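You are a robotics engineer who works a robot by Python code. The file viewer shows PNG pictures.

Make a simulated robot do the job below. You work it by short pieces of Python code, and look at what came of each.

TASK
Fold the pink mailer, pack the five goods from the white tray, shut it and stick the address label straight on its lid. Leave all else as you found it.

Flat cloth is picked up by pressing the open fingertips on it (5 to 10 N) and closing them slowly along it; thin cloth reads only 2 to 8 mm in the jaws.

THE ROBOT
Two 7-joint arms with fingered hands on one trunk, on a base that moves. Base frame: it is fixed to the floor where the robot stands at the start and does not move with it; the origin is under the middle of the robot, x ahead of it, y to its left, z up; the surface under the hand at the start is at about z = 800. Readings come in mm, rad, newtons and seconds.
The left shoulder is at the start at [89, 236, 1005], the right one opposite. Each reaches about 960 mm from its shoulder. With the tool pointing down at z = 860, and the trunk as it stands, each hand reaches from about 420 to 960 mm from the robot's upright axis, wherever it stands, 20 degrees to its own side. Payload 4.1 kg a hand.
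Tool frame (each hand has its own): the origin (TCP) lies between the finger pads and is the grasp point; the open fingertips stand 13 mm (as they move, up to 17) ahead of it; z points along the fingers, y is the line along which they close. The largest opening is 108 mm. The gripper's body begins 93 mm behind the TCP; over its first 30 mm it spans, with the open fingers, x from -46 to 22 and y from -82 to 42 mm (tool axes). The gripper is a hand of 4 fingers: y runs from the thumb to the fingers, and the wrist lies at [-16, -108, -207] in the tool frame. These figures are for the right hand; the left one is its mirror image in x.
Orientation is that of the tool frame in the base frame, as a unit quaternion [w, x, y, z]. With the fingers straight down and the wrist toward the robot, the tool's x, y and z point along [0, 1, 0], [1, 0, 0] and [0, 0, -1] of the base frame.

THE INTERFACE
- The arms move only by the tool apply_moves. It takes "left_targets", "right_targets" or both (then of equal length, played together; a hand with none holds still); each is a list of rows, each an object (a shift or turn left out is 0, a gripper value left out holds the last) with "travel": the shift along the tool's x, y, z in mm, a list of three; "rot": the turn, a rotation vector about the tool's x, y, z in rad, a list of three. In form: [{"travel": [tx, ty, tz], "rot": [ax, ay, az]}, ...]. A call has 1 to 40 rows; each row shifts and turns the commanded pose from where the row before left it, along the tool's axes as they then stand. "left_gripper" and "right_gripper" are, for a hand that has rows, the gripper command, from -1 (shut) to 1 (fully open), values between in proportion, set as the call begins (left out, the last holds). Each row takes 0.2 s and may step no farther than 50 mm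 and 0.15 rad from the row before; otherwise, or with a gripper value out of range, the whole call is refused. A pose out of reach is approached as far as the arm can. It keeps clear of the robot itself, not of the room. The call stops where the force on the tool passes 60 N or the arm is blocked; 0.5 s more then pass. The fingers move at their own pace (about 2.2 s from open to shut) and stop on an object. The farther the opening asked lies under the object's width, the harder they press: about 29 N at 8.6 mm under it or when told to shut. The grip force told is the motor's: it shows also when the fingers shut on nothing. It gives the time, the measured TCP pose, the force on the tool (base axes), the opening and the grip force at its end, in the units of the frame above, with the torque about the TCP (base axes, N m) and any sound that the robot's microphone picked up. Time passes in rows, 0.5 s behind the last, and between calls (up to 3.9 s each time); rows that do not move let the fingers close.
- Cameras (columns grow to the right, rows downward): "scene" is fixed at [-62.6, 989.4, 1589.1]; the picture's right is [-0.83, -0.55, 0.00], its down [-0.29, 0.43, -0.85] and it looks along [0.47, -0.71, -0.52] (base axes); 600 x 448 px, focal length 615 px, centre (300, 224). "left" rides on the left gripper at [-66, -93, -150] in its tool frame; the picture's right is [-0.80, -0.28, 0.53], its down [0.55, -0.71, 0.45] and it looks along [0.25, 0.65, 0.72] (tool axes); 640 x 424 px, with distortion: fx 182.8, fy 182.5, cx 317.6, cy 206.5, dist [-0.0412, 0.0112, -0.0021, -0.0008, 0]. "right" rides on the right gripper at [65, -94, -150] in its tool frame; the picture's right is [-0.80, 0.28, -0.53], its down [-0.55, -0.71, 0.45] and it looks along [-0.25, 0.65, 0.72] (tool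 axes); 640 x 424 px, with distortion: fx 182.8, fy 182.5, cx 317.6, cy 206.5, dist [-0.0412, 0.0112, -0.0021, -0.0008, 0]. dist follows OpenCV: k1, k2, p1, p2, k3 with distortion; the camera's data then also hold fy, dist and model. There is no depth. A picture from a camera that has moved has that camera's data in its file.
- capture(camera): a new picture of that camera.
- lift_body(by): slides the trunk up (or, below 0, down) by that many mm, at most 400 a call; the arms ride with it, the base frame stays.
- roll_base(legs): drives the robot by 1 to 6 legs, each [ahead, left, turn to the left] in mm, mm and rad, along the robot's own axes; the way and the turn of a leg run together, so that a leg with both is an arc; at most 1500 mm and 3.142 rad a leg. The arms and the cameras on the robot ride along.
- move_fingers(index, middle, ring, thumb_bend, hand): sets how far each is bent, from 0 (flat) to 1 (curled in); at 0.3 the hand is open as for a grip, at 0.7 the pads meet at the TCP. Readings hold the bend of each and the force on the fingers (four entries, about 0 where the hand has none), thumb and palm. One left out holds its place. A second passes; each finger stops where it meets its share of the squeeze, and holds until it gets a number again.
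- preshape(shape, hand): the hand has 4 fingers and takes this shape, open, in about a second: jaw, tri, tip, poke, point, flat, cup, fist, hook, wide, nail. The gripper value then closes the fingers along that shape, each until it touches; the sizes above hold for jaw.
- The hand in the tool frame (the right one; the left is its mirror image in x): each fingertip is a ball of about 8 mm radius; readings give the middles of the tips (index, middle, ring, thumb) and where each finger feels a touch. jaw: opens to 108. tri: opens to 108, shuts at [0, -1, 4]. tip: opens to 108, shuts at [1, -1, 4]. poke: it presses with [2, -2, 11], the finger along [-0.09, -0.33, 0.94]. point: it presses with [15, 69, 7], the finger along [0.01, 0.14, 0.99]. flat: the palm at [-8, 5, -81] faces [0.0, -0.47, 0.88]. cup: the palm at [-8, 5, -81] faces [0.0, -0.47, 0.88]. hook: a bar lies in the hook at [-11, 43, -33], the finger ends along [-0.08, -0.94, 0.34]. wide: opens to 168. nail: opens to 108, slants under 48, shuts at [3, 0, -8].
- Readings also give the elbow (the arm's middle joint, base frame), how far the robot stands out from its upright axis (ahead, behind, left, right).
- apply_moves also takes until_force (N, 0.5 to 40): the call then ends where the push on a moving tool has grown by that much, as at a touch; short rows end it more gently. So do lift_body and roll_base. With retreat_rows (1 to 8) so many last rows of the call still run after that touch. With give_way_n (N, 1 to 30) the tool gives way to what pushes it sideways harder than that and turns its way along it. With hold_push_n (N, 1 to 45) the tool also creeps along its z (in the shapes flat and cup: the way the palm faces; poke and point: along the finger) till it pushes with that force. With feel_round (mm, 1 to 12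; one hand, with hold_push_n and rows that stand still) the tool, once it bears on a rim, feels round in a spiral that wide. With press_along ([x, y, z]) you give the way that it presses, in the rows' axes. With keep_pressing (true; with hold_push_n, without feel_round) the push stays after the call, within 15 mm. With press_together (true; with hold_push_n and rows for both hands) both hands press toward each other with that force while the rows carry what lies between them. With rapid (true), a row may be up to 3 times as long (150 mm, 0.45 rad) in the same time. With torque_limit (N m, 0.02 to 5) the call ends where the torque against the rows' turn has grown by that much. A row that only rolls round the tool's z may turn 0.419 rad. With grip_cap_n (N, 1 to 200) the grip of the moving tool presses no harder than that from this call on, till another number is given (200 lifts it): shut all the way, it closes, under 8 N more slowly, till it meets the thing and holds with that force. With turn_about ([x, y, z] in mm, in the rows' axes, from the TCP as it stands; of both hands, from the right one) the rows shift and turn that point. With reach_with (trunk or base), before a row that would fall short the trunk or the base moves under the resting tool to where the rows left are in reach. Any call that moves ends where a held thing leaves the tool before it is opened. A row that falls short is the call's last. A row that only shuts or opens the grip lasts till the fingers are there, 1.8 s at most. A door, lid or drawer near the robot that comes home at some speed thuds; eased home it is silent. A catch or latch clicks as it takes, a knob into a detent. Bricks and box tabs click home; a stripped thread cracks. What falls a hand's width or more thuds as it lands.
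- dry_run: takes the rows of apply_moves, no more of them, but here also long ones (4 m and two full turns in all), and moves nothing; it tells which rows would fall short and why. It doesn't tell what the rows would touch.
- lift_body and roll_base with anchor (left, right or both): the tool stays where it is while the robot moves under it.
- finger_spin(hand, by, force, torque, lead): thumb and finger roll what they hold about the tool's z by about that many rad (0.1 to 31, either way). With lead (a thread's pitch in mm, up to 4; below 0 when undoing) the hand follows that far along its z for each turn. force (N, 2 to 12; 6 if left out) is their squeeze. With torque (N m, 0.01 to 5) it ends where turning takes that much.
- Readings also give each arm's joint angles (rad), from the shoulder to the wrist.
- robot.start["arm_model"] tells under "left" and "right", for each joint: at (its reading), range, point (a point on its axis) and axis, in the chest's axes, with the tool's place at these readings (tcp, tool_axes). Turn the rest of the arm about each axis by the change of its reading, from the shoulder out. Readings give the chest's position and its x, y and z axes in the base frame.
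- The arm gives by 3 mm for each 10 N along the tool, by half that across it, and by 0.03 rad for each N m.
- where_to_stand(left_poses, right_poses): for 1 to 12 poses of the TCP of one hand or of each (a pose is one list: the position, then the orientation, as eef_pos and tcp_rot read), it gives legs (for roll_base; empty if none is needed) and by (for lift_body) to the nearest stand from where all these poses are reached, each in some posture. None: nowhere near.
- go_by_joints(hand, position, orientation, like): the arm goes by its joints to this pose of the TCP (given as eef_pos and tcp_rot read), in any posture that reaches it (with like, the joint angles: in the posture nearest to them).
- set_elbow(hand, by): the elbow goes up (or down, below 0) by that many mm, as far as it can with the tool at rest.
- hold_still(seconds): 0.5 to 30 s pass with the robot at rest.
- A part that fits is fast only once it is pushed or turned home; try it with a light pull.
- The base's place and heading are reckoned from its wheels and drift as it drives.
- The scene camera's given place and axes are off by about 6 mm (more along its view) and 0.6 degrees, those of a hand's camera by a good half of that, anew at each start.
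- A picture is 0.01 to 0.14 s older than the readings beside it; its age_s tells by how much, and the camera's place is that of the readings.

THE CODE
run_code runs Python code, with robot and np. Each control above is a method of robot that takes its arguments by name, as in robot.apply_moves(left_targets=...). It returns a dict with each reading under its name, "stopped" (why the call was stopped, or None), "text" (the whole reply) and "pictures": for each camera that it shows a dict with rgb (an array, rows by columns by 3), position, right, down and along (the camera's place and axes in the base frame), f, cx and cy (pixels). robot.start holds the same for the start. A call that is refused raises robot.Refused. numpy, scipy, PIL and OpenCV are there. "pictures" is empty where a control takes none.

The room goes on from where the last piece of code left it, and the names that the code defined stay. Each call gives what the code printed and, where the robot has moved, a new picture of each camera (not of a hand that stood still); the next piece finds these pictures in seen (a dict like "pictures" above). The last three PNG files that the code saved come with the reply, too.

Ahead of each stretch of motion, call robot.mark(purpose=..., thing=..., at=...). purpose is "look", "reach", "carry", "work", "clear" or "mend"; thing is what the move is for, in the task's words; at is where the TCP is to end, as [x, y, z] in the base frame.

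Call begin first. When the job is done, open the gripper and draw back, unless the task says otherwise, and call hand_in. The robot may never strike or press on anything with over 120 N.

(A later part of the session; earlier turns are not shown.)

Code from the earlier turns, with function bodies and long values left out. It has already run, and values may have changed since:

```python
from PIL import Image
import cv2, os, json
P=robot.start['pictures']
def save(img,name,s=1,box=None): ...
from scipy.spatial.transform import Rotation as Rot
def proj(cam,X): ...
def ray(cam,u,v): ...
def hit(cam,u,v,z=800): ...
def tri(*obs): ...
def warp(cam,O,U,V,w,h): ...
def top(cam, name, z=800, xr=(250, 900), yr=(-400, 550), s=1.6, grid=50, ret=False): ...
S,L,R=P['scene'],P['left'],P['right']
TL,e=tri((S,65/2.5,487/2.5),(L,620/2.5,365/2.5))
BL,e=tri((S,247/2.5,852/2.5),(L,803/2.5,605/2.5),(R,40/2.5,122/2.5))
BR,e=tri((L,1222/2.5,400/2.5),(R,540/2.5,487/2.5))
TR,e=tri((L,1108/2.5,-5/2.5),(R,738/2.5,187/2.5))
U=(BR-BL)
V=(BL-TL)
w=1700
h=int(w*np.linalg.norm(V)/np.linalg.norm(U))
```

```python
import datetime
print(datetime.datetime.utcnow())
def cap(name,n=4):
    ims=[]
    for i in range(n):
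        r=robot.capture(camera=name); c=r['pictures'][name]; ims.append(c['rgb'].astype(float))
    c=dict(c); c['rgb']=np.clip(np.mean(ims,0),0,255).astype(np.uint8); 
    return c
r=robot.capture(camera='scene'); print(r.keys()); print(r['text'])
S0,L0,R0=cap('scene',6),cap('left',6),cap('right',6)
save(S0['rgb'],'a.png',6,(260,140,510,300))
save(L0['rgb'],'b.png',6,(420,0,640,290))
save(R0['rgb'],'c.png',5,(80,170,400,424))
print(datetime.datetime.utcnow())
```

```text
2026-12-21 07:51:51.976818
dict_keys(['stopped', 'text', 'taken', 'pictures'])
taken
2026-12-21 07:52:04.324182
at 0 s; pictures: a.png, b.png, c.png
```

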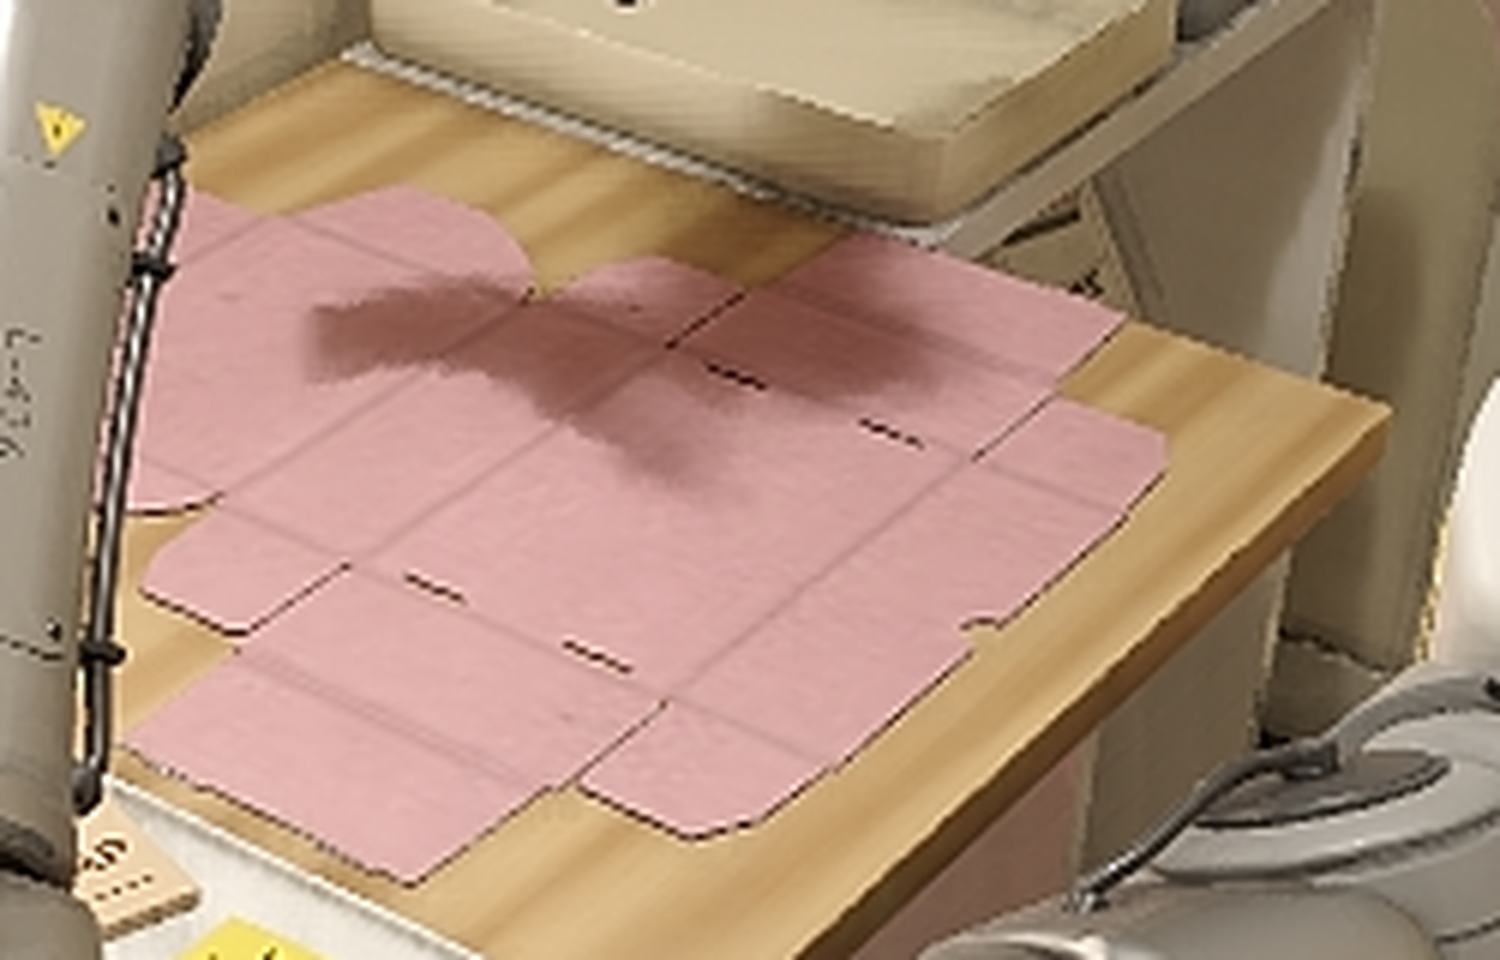

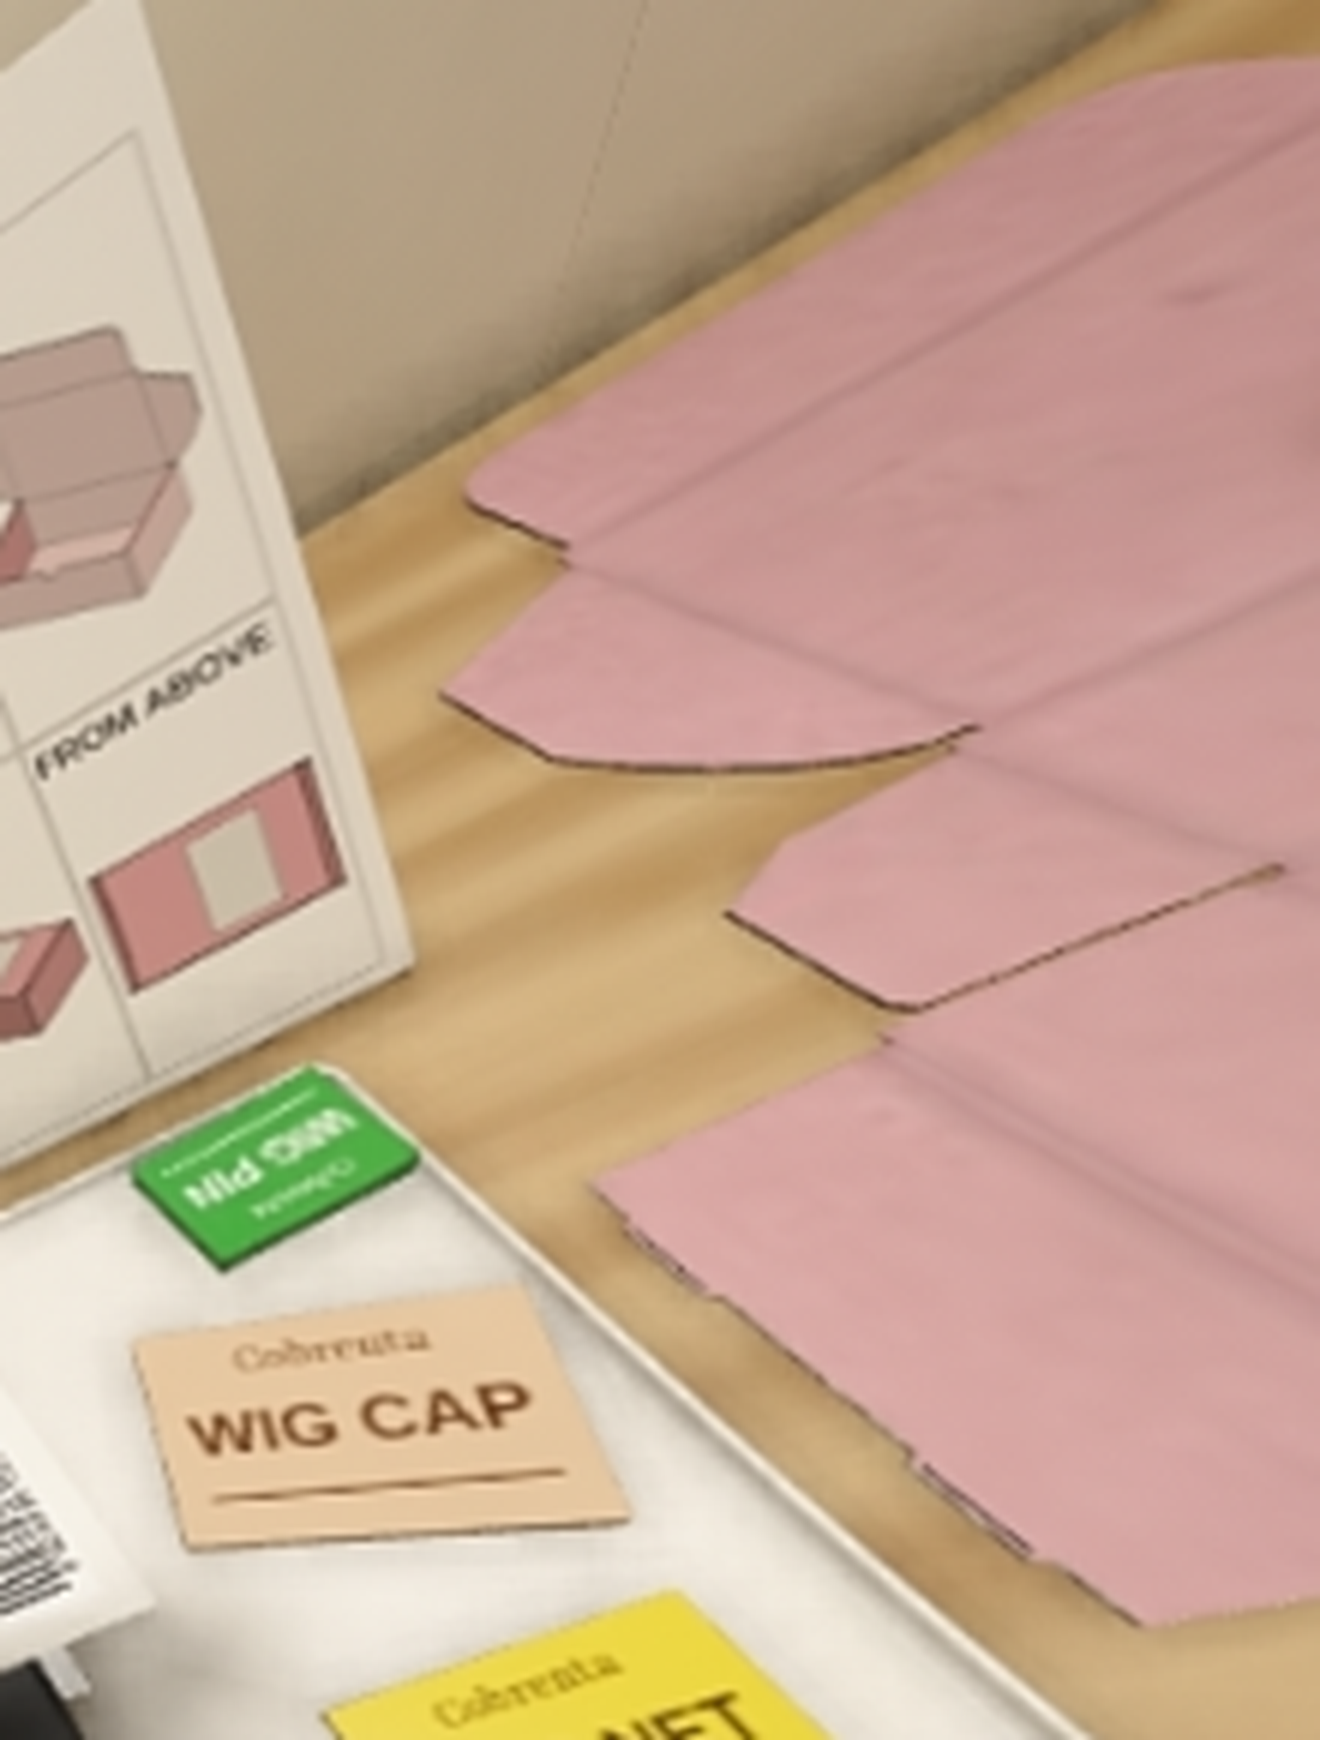

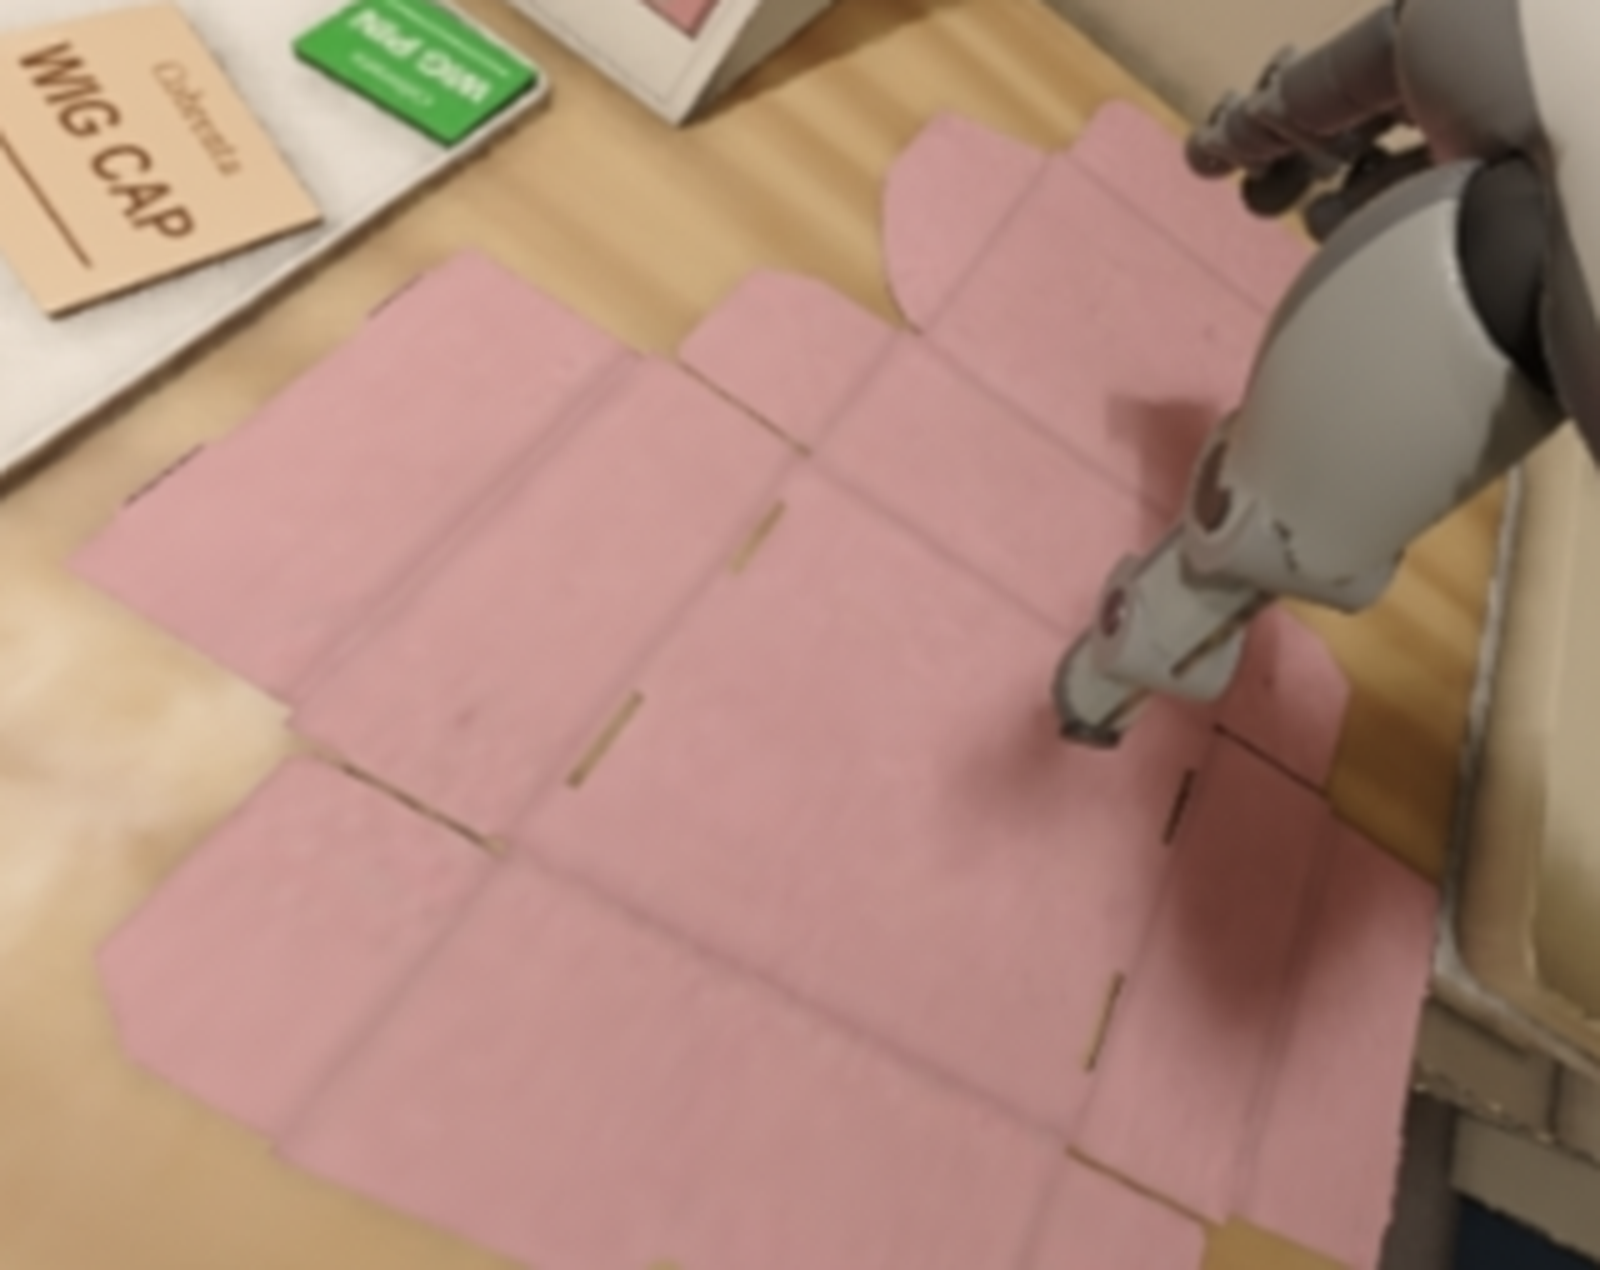

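```python
top(S0,'a.png',xr=(230,900),yr=(-560,130),s=2.2); top(R0,'b.png',xr=(230,900),yr=(-560,130),s=2.2)
save(R0['rgb'],'c.png',9,(270,150,420,330))
```

```text
at 0 s; pictures: a.png, b.png, c.png
```

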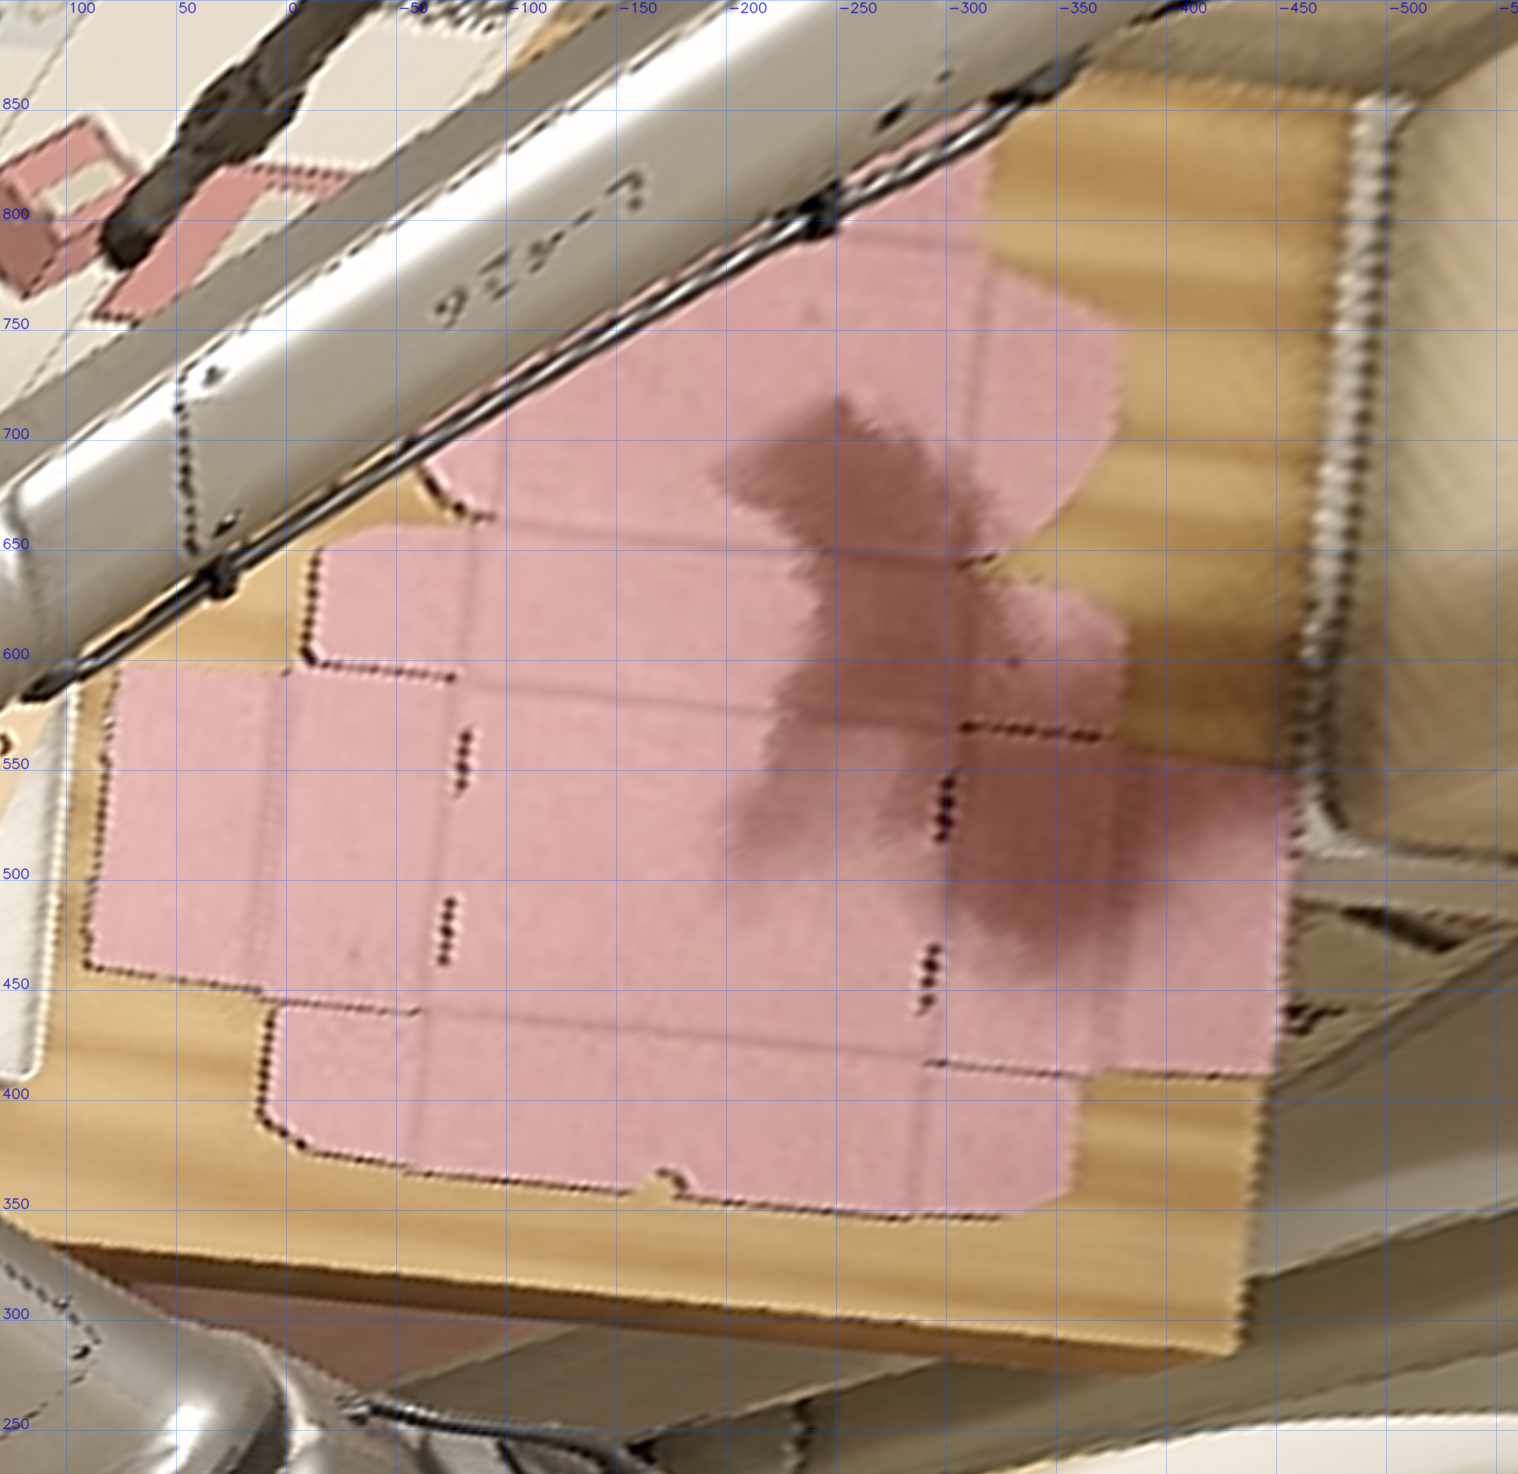

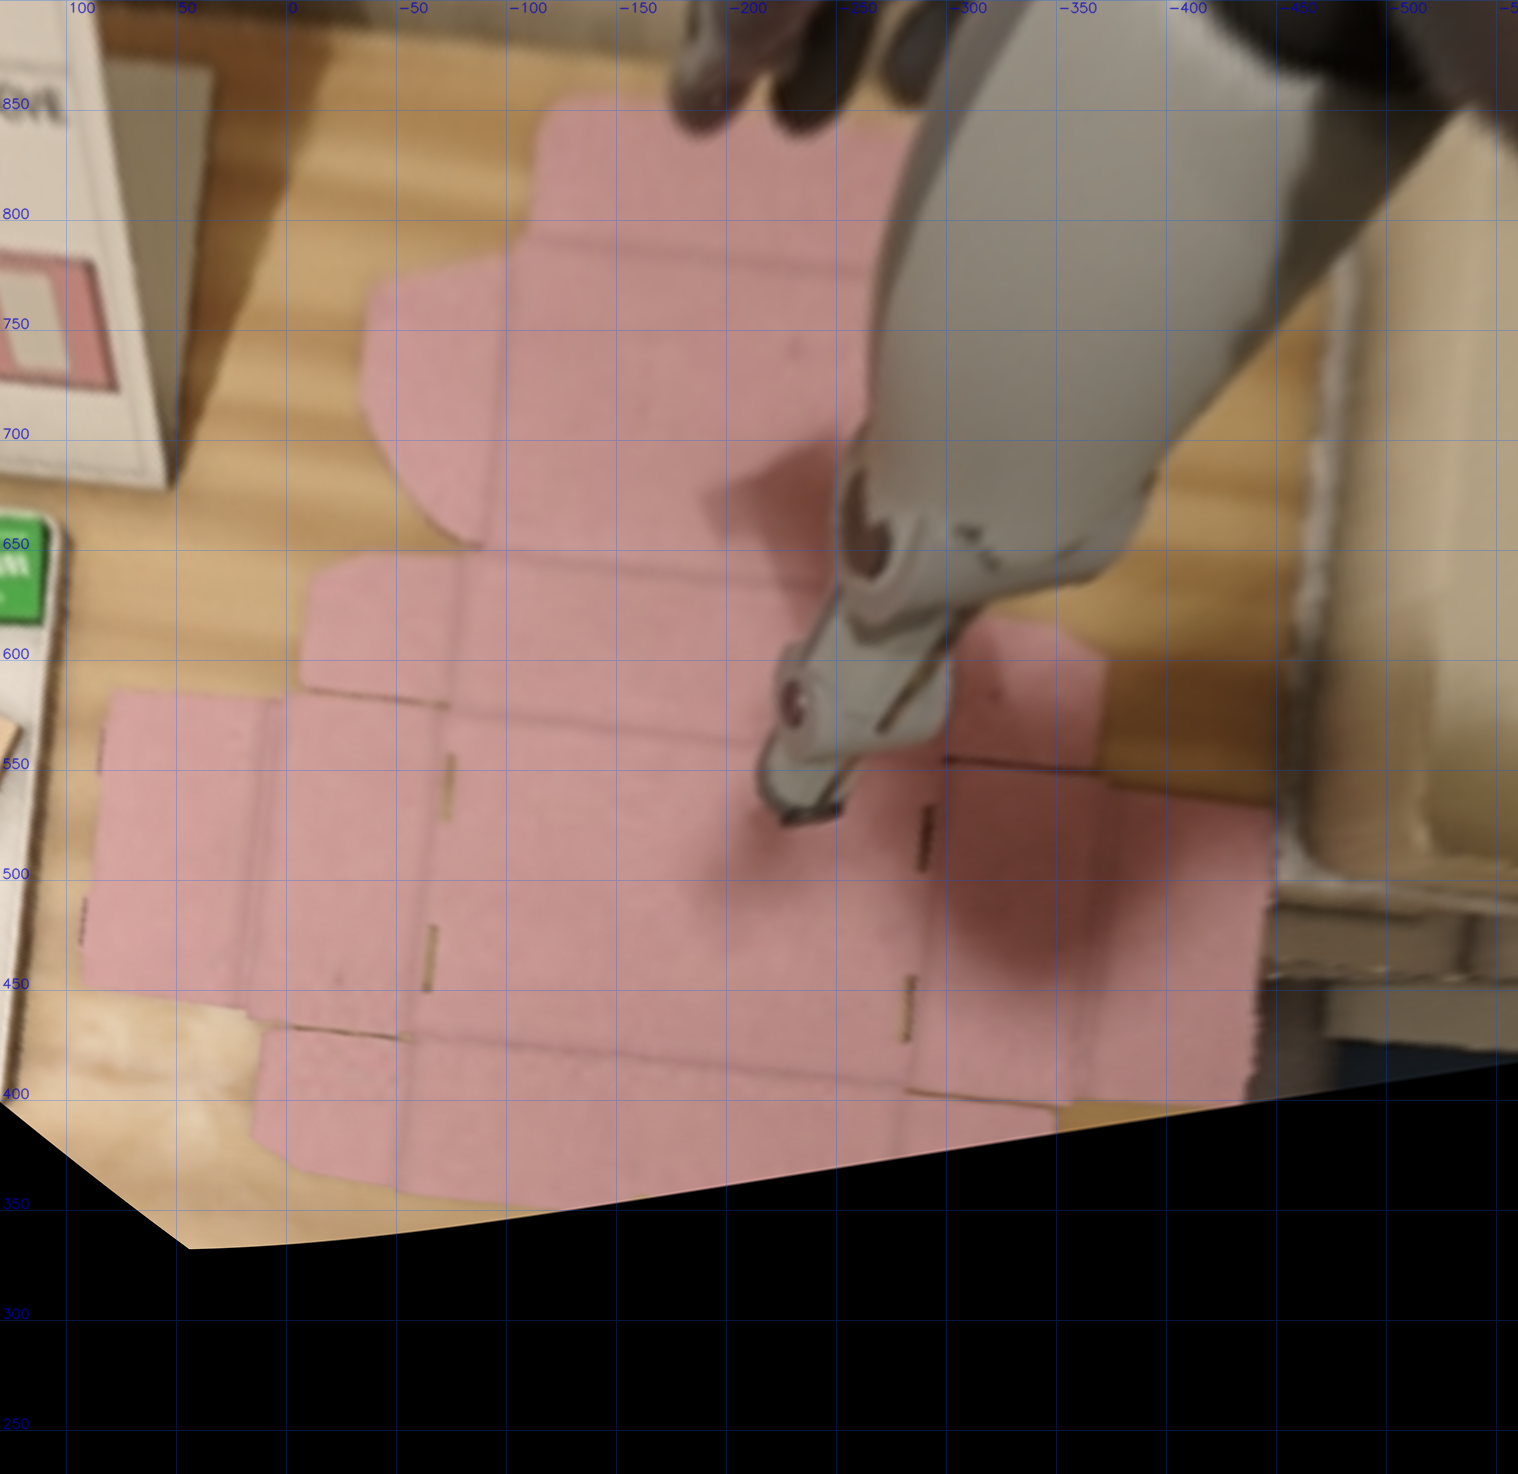

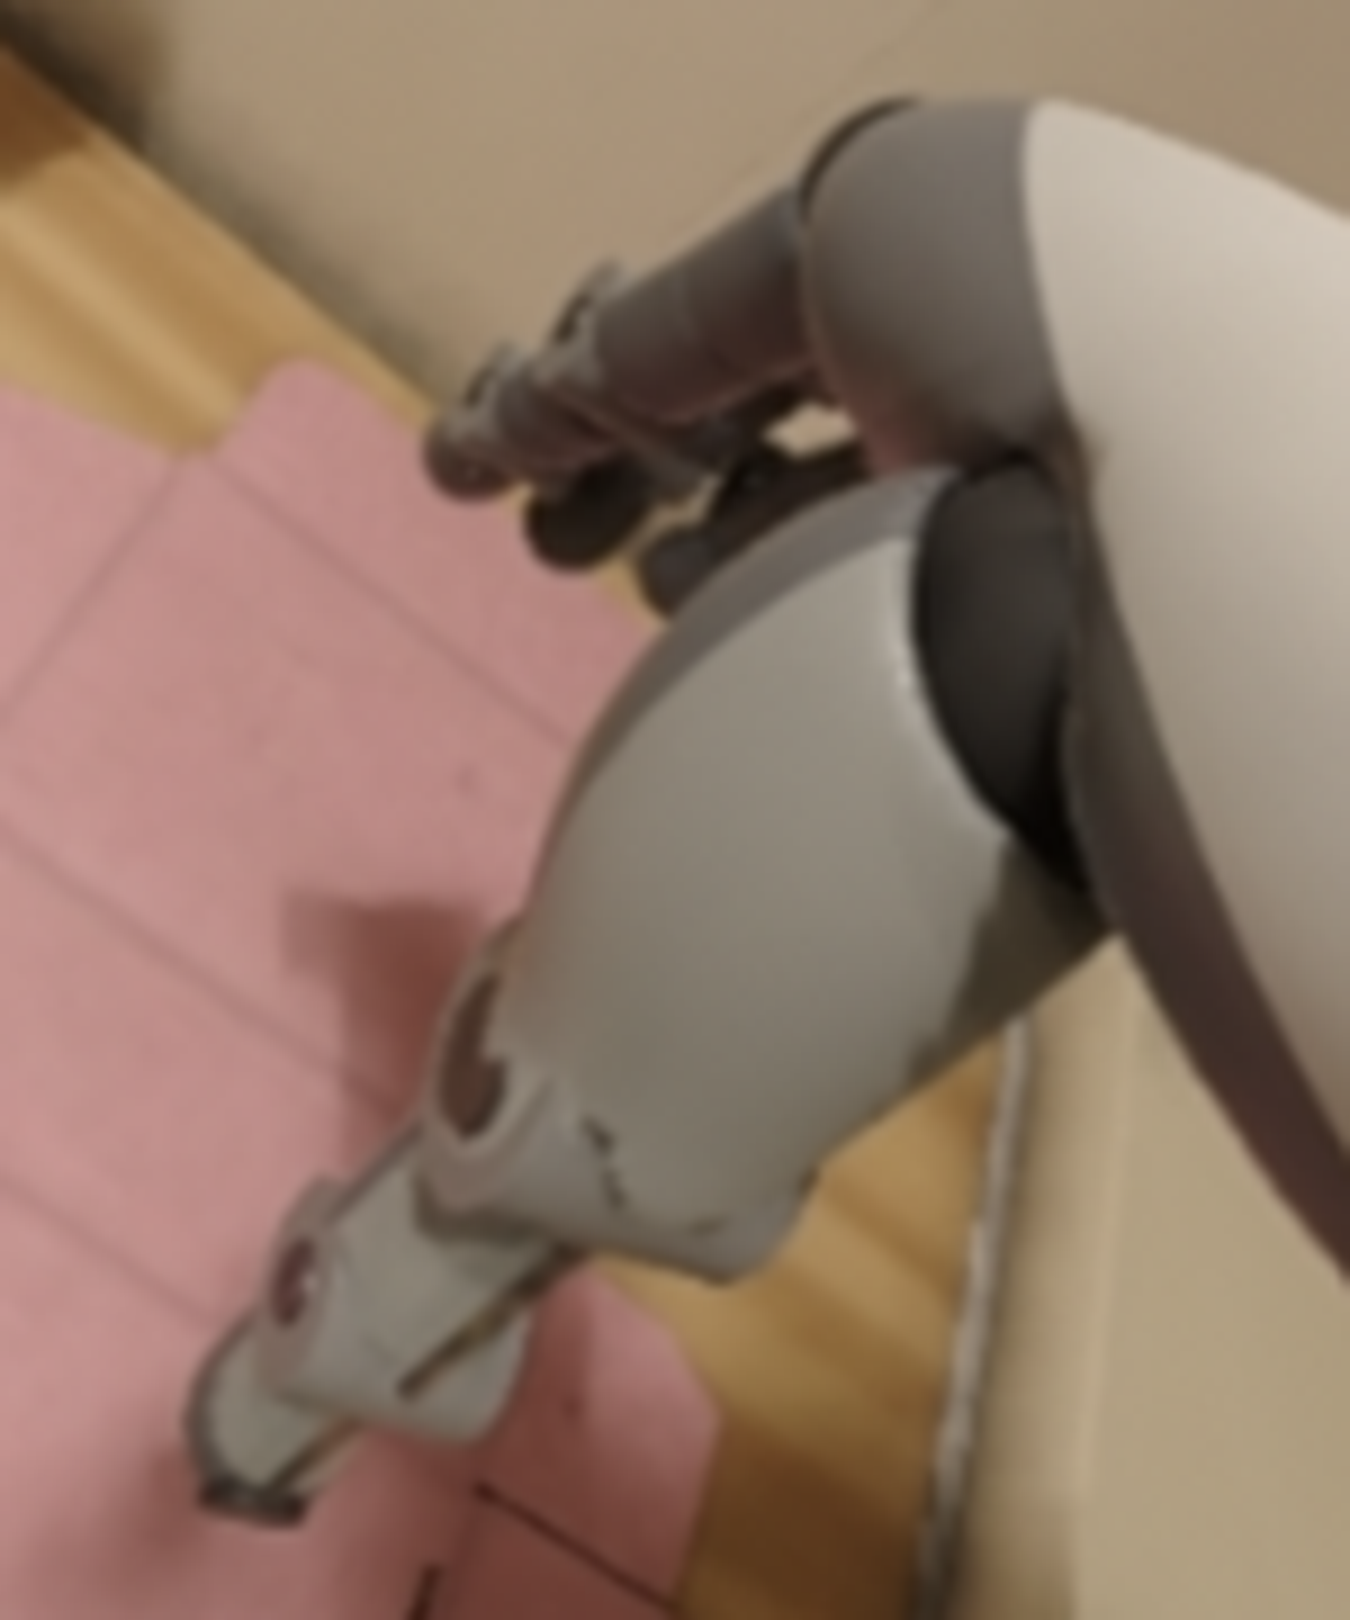

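```python
class Frame:
    def __init__(s,o,yaw): s.o=np.array(o,float); s.yaw=yaw; s.R=Rot.from_euler('z',yaw,degrees=True).as_matrix()
    def P(s,*a):
        a=np.array(a[0] if len(a)==1 else a,float); return s.o+a@s.R.T
    def inv(s,X): return (np.asarray(X,float)-s.o)@s.R
B=Frame([491.65,-178.65,800],-6.06)
def btop(cam,name,F=None,z=1.5,vr=(-170,380),ur=(-290,290),s=2.8,grid=20,ret=False):
    F=F or B
    w=int((ur[1]-ur[0])*s); h=int((vr[1]-vr[0])*s)
    im=warp(cam,F.P(vr[1],ur[1],z),-F.R[:,1]/s,-F.R[:,0]/s,w,h).copy()
    ov=im.copy()
    for x in range(int(np.ceil(vr[0]/grid)*grid),int(vr[1])+1,grid):
        r=int(round((vr[1]-x)*s)); cv2.line(ov,(0,r),(w,r),(0,90,255),1); cv2.putText(im,str(x),(2,r-2),0,0.45,(0,0,200),1,cv2.LINE_AA)
    for y in range(int(np.ceil(ur[0]/grid)*grid),int(ur[1])+1,grid):
        c=int(round((ur[1]-y)*s)); cv2.line(ov,(c,0),(c,h),(0,90,255),1); cv2.putText(im,str(y),(c+2,12),0,0.42,(0,0,200),1,cv2.LINE_AA)
    im=cv2.addWeighted(im,0.85,ov,0.15,0)
    if name: Image.fromarray(im).save(name)
    if ret: return im
btop(R0,'a.png',z=0)
Bs=Frame([504,-183.5,800],-5.8)
btop(S0,'b.png',Bs,z=0)
AM=robot.start['arm_model']
def fk(side,q,chest_p=None,chest_R=None,full=False):
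    m=AM[side]; Rm=np.eye(3); t=np.zeros(3); pts=[]; axs=[]
    for i in range(7):
        a=np.array(m['axis'][i]); a=a/np.linalg.norm(a); p=np.array(m['point'][i])
        pts.append(Rm@p+t); axs.append(Rm@a)
        Ri=Rot.from_rotvec(a*(q[i]-m['at'][i])).as_matrix(); ti=p-Ri@p
        t=Rm@ti+t; Rm=Rm@Ri
    p=Rm@np.array(m['tcp'])+t; Rt=Rm@Rot.from_matrix(np.array(m['tool_axes']).T).as_matrix()
    pts=np.array(pts); axs=np.array(axs)
    if chest_p is not None:
        p=chest_R@p+chest_p; Rt=chest_R@Rt; pts=pts@chest_R.T+chest_p; axs=axs@chest_R.T
    return (p,Rt,pts,axs) if full else (p,Rt)
st=robot.start
cp=np.array(st['chest position']); cR=np.array(st['chest axes']).T
for s_ in ('left','right'):
    p,Rt,pts,axs=fk(s_,st[s_+'_joint angles'],cp,cR,True); print(p,st[s_+'_eef_pos']); print(np.round(pts)); print(np.linalg.norm(np.diff(pts,axis=0),axis=1))
print(st['text'])
```

```text
[ 559.99804645  369.93033617 1069.03396691] [563.4, 371.1, 1065.6]
[[  71.  165.  994.]
 [  90.  235. 1005.]
 [ 140.  339. 1010.]
 [ 276.  569. 1043.]
 [ 334.  510. 1116.]
 [ 451.  386. 1276.]
 [ 484.  386. 1232.]]
[ 73.57058602 114.83463353 269.93737287 110.23137098 233.72660708
  55.00270511]
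[ 548.31804353 -109.55413789 1060.20721942] [551.9, -108.3, 1058.5]
[[  71. -166.  994.]
 [  92. -232. 1017.]
 [ 179. -299. 1052.]
 [ 393. -432. 1149.]
 [ 440. -351. 1207.]
 [ 439. -125. 1267.]
 [ 473. -125. 1223.]]
[ 73.65371486 114.81457194 269.88242416 110.23162293 233.79689435
  55.00270483]
time: 0.0
left_eef_pos: [563.4, 371.1, 1065.6]
left_tcp_rot: [-0.001, 0.707, 0.707, -0.001]
left_contact_force: [0.5, -0.4, 0.3]
left_torque: [-0.02, -0.02, 0.04]
left_gripper_width: 107.4
left_gripper_force: 0.1
left_shape: jaw
left_bend: [0.3, 0.3, 0.3, 0.3]
left_finger forces: [0.0, 0.0, 0.1, 0.1, 0.1, 0.0]
left_fingertips: [[-9.3, 61.1, 4.2], [10.3, 61.8, 3.8], [28.1, 62.2, -0.9], [7.4, -61.1, 1.9]]
left_joint angles: [1.093, 1.36, -0.255, 2.086, 1.447, -1.827, 0.873]
left_elbow: [277.0, 567.8, 1042.0]
right_eef_pos: [551.9, -108.3, 1058.5]
right_tcp_rot: [0.0, 0.707, 0.707, -0.002]
right_contact_force: [0.4, 0.5, -0.2]
right_torque: [-0.03, 0.02, 0.01]
right_gripper_width: 107.6
right_gripper_force: 0.1
right_shape: jaw
right_bend: [0.3, 0.3, 0.3, 0.3]
right_finger forces: [0.0, 0.0, 0.0, 0.0, 0.1, 0.0]
right_fingertips: [[8.5, 60.9, 4.6], [-10.5, 62.9, 4.3], [-27.3, 62.0, -0.3], [-6.8, -60.5, 1.8]]
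right_joint angles: [1.721, 1.004, -0.866, 1.806, -1.747, 1.791, -2.016]
right_elbow: [391.8, -430.2, 1149.5]
trunk travel left (down, up): [-500.0, 440.0]
robot x, y, heading: [-0.2, 1.0, 0.002]
stands out: [645.0, 289.0, 652.0, 507.0]
chest position: [4.3, 0.5, 993.3]
chest axes: [[1.0, 0.0, -0.0039], [0.0, 1.0, -0.0009], [0.0039, 0.0009, 1.0]]
at 0 s; pictures: a.png, b.png
```

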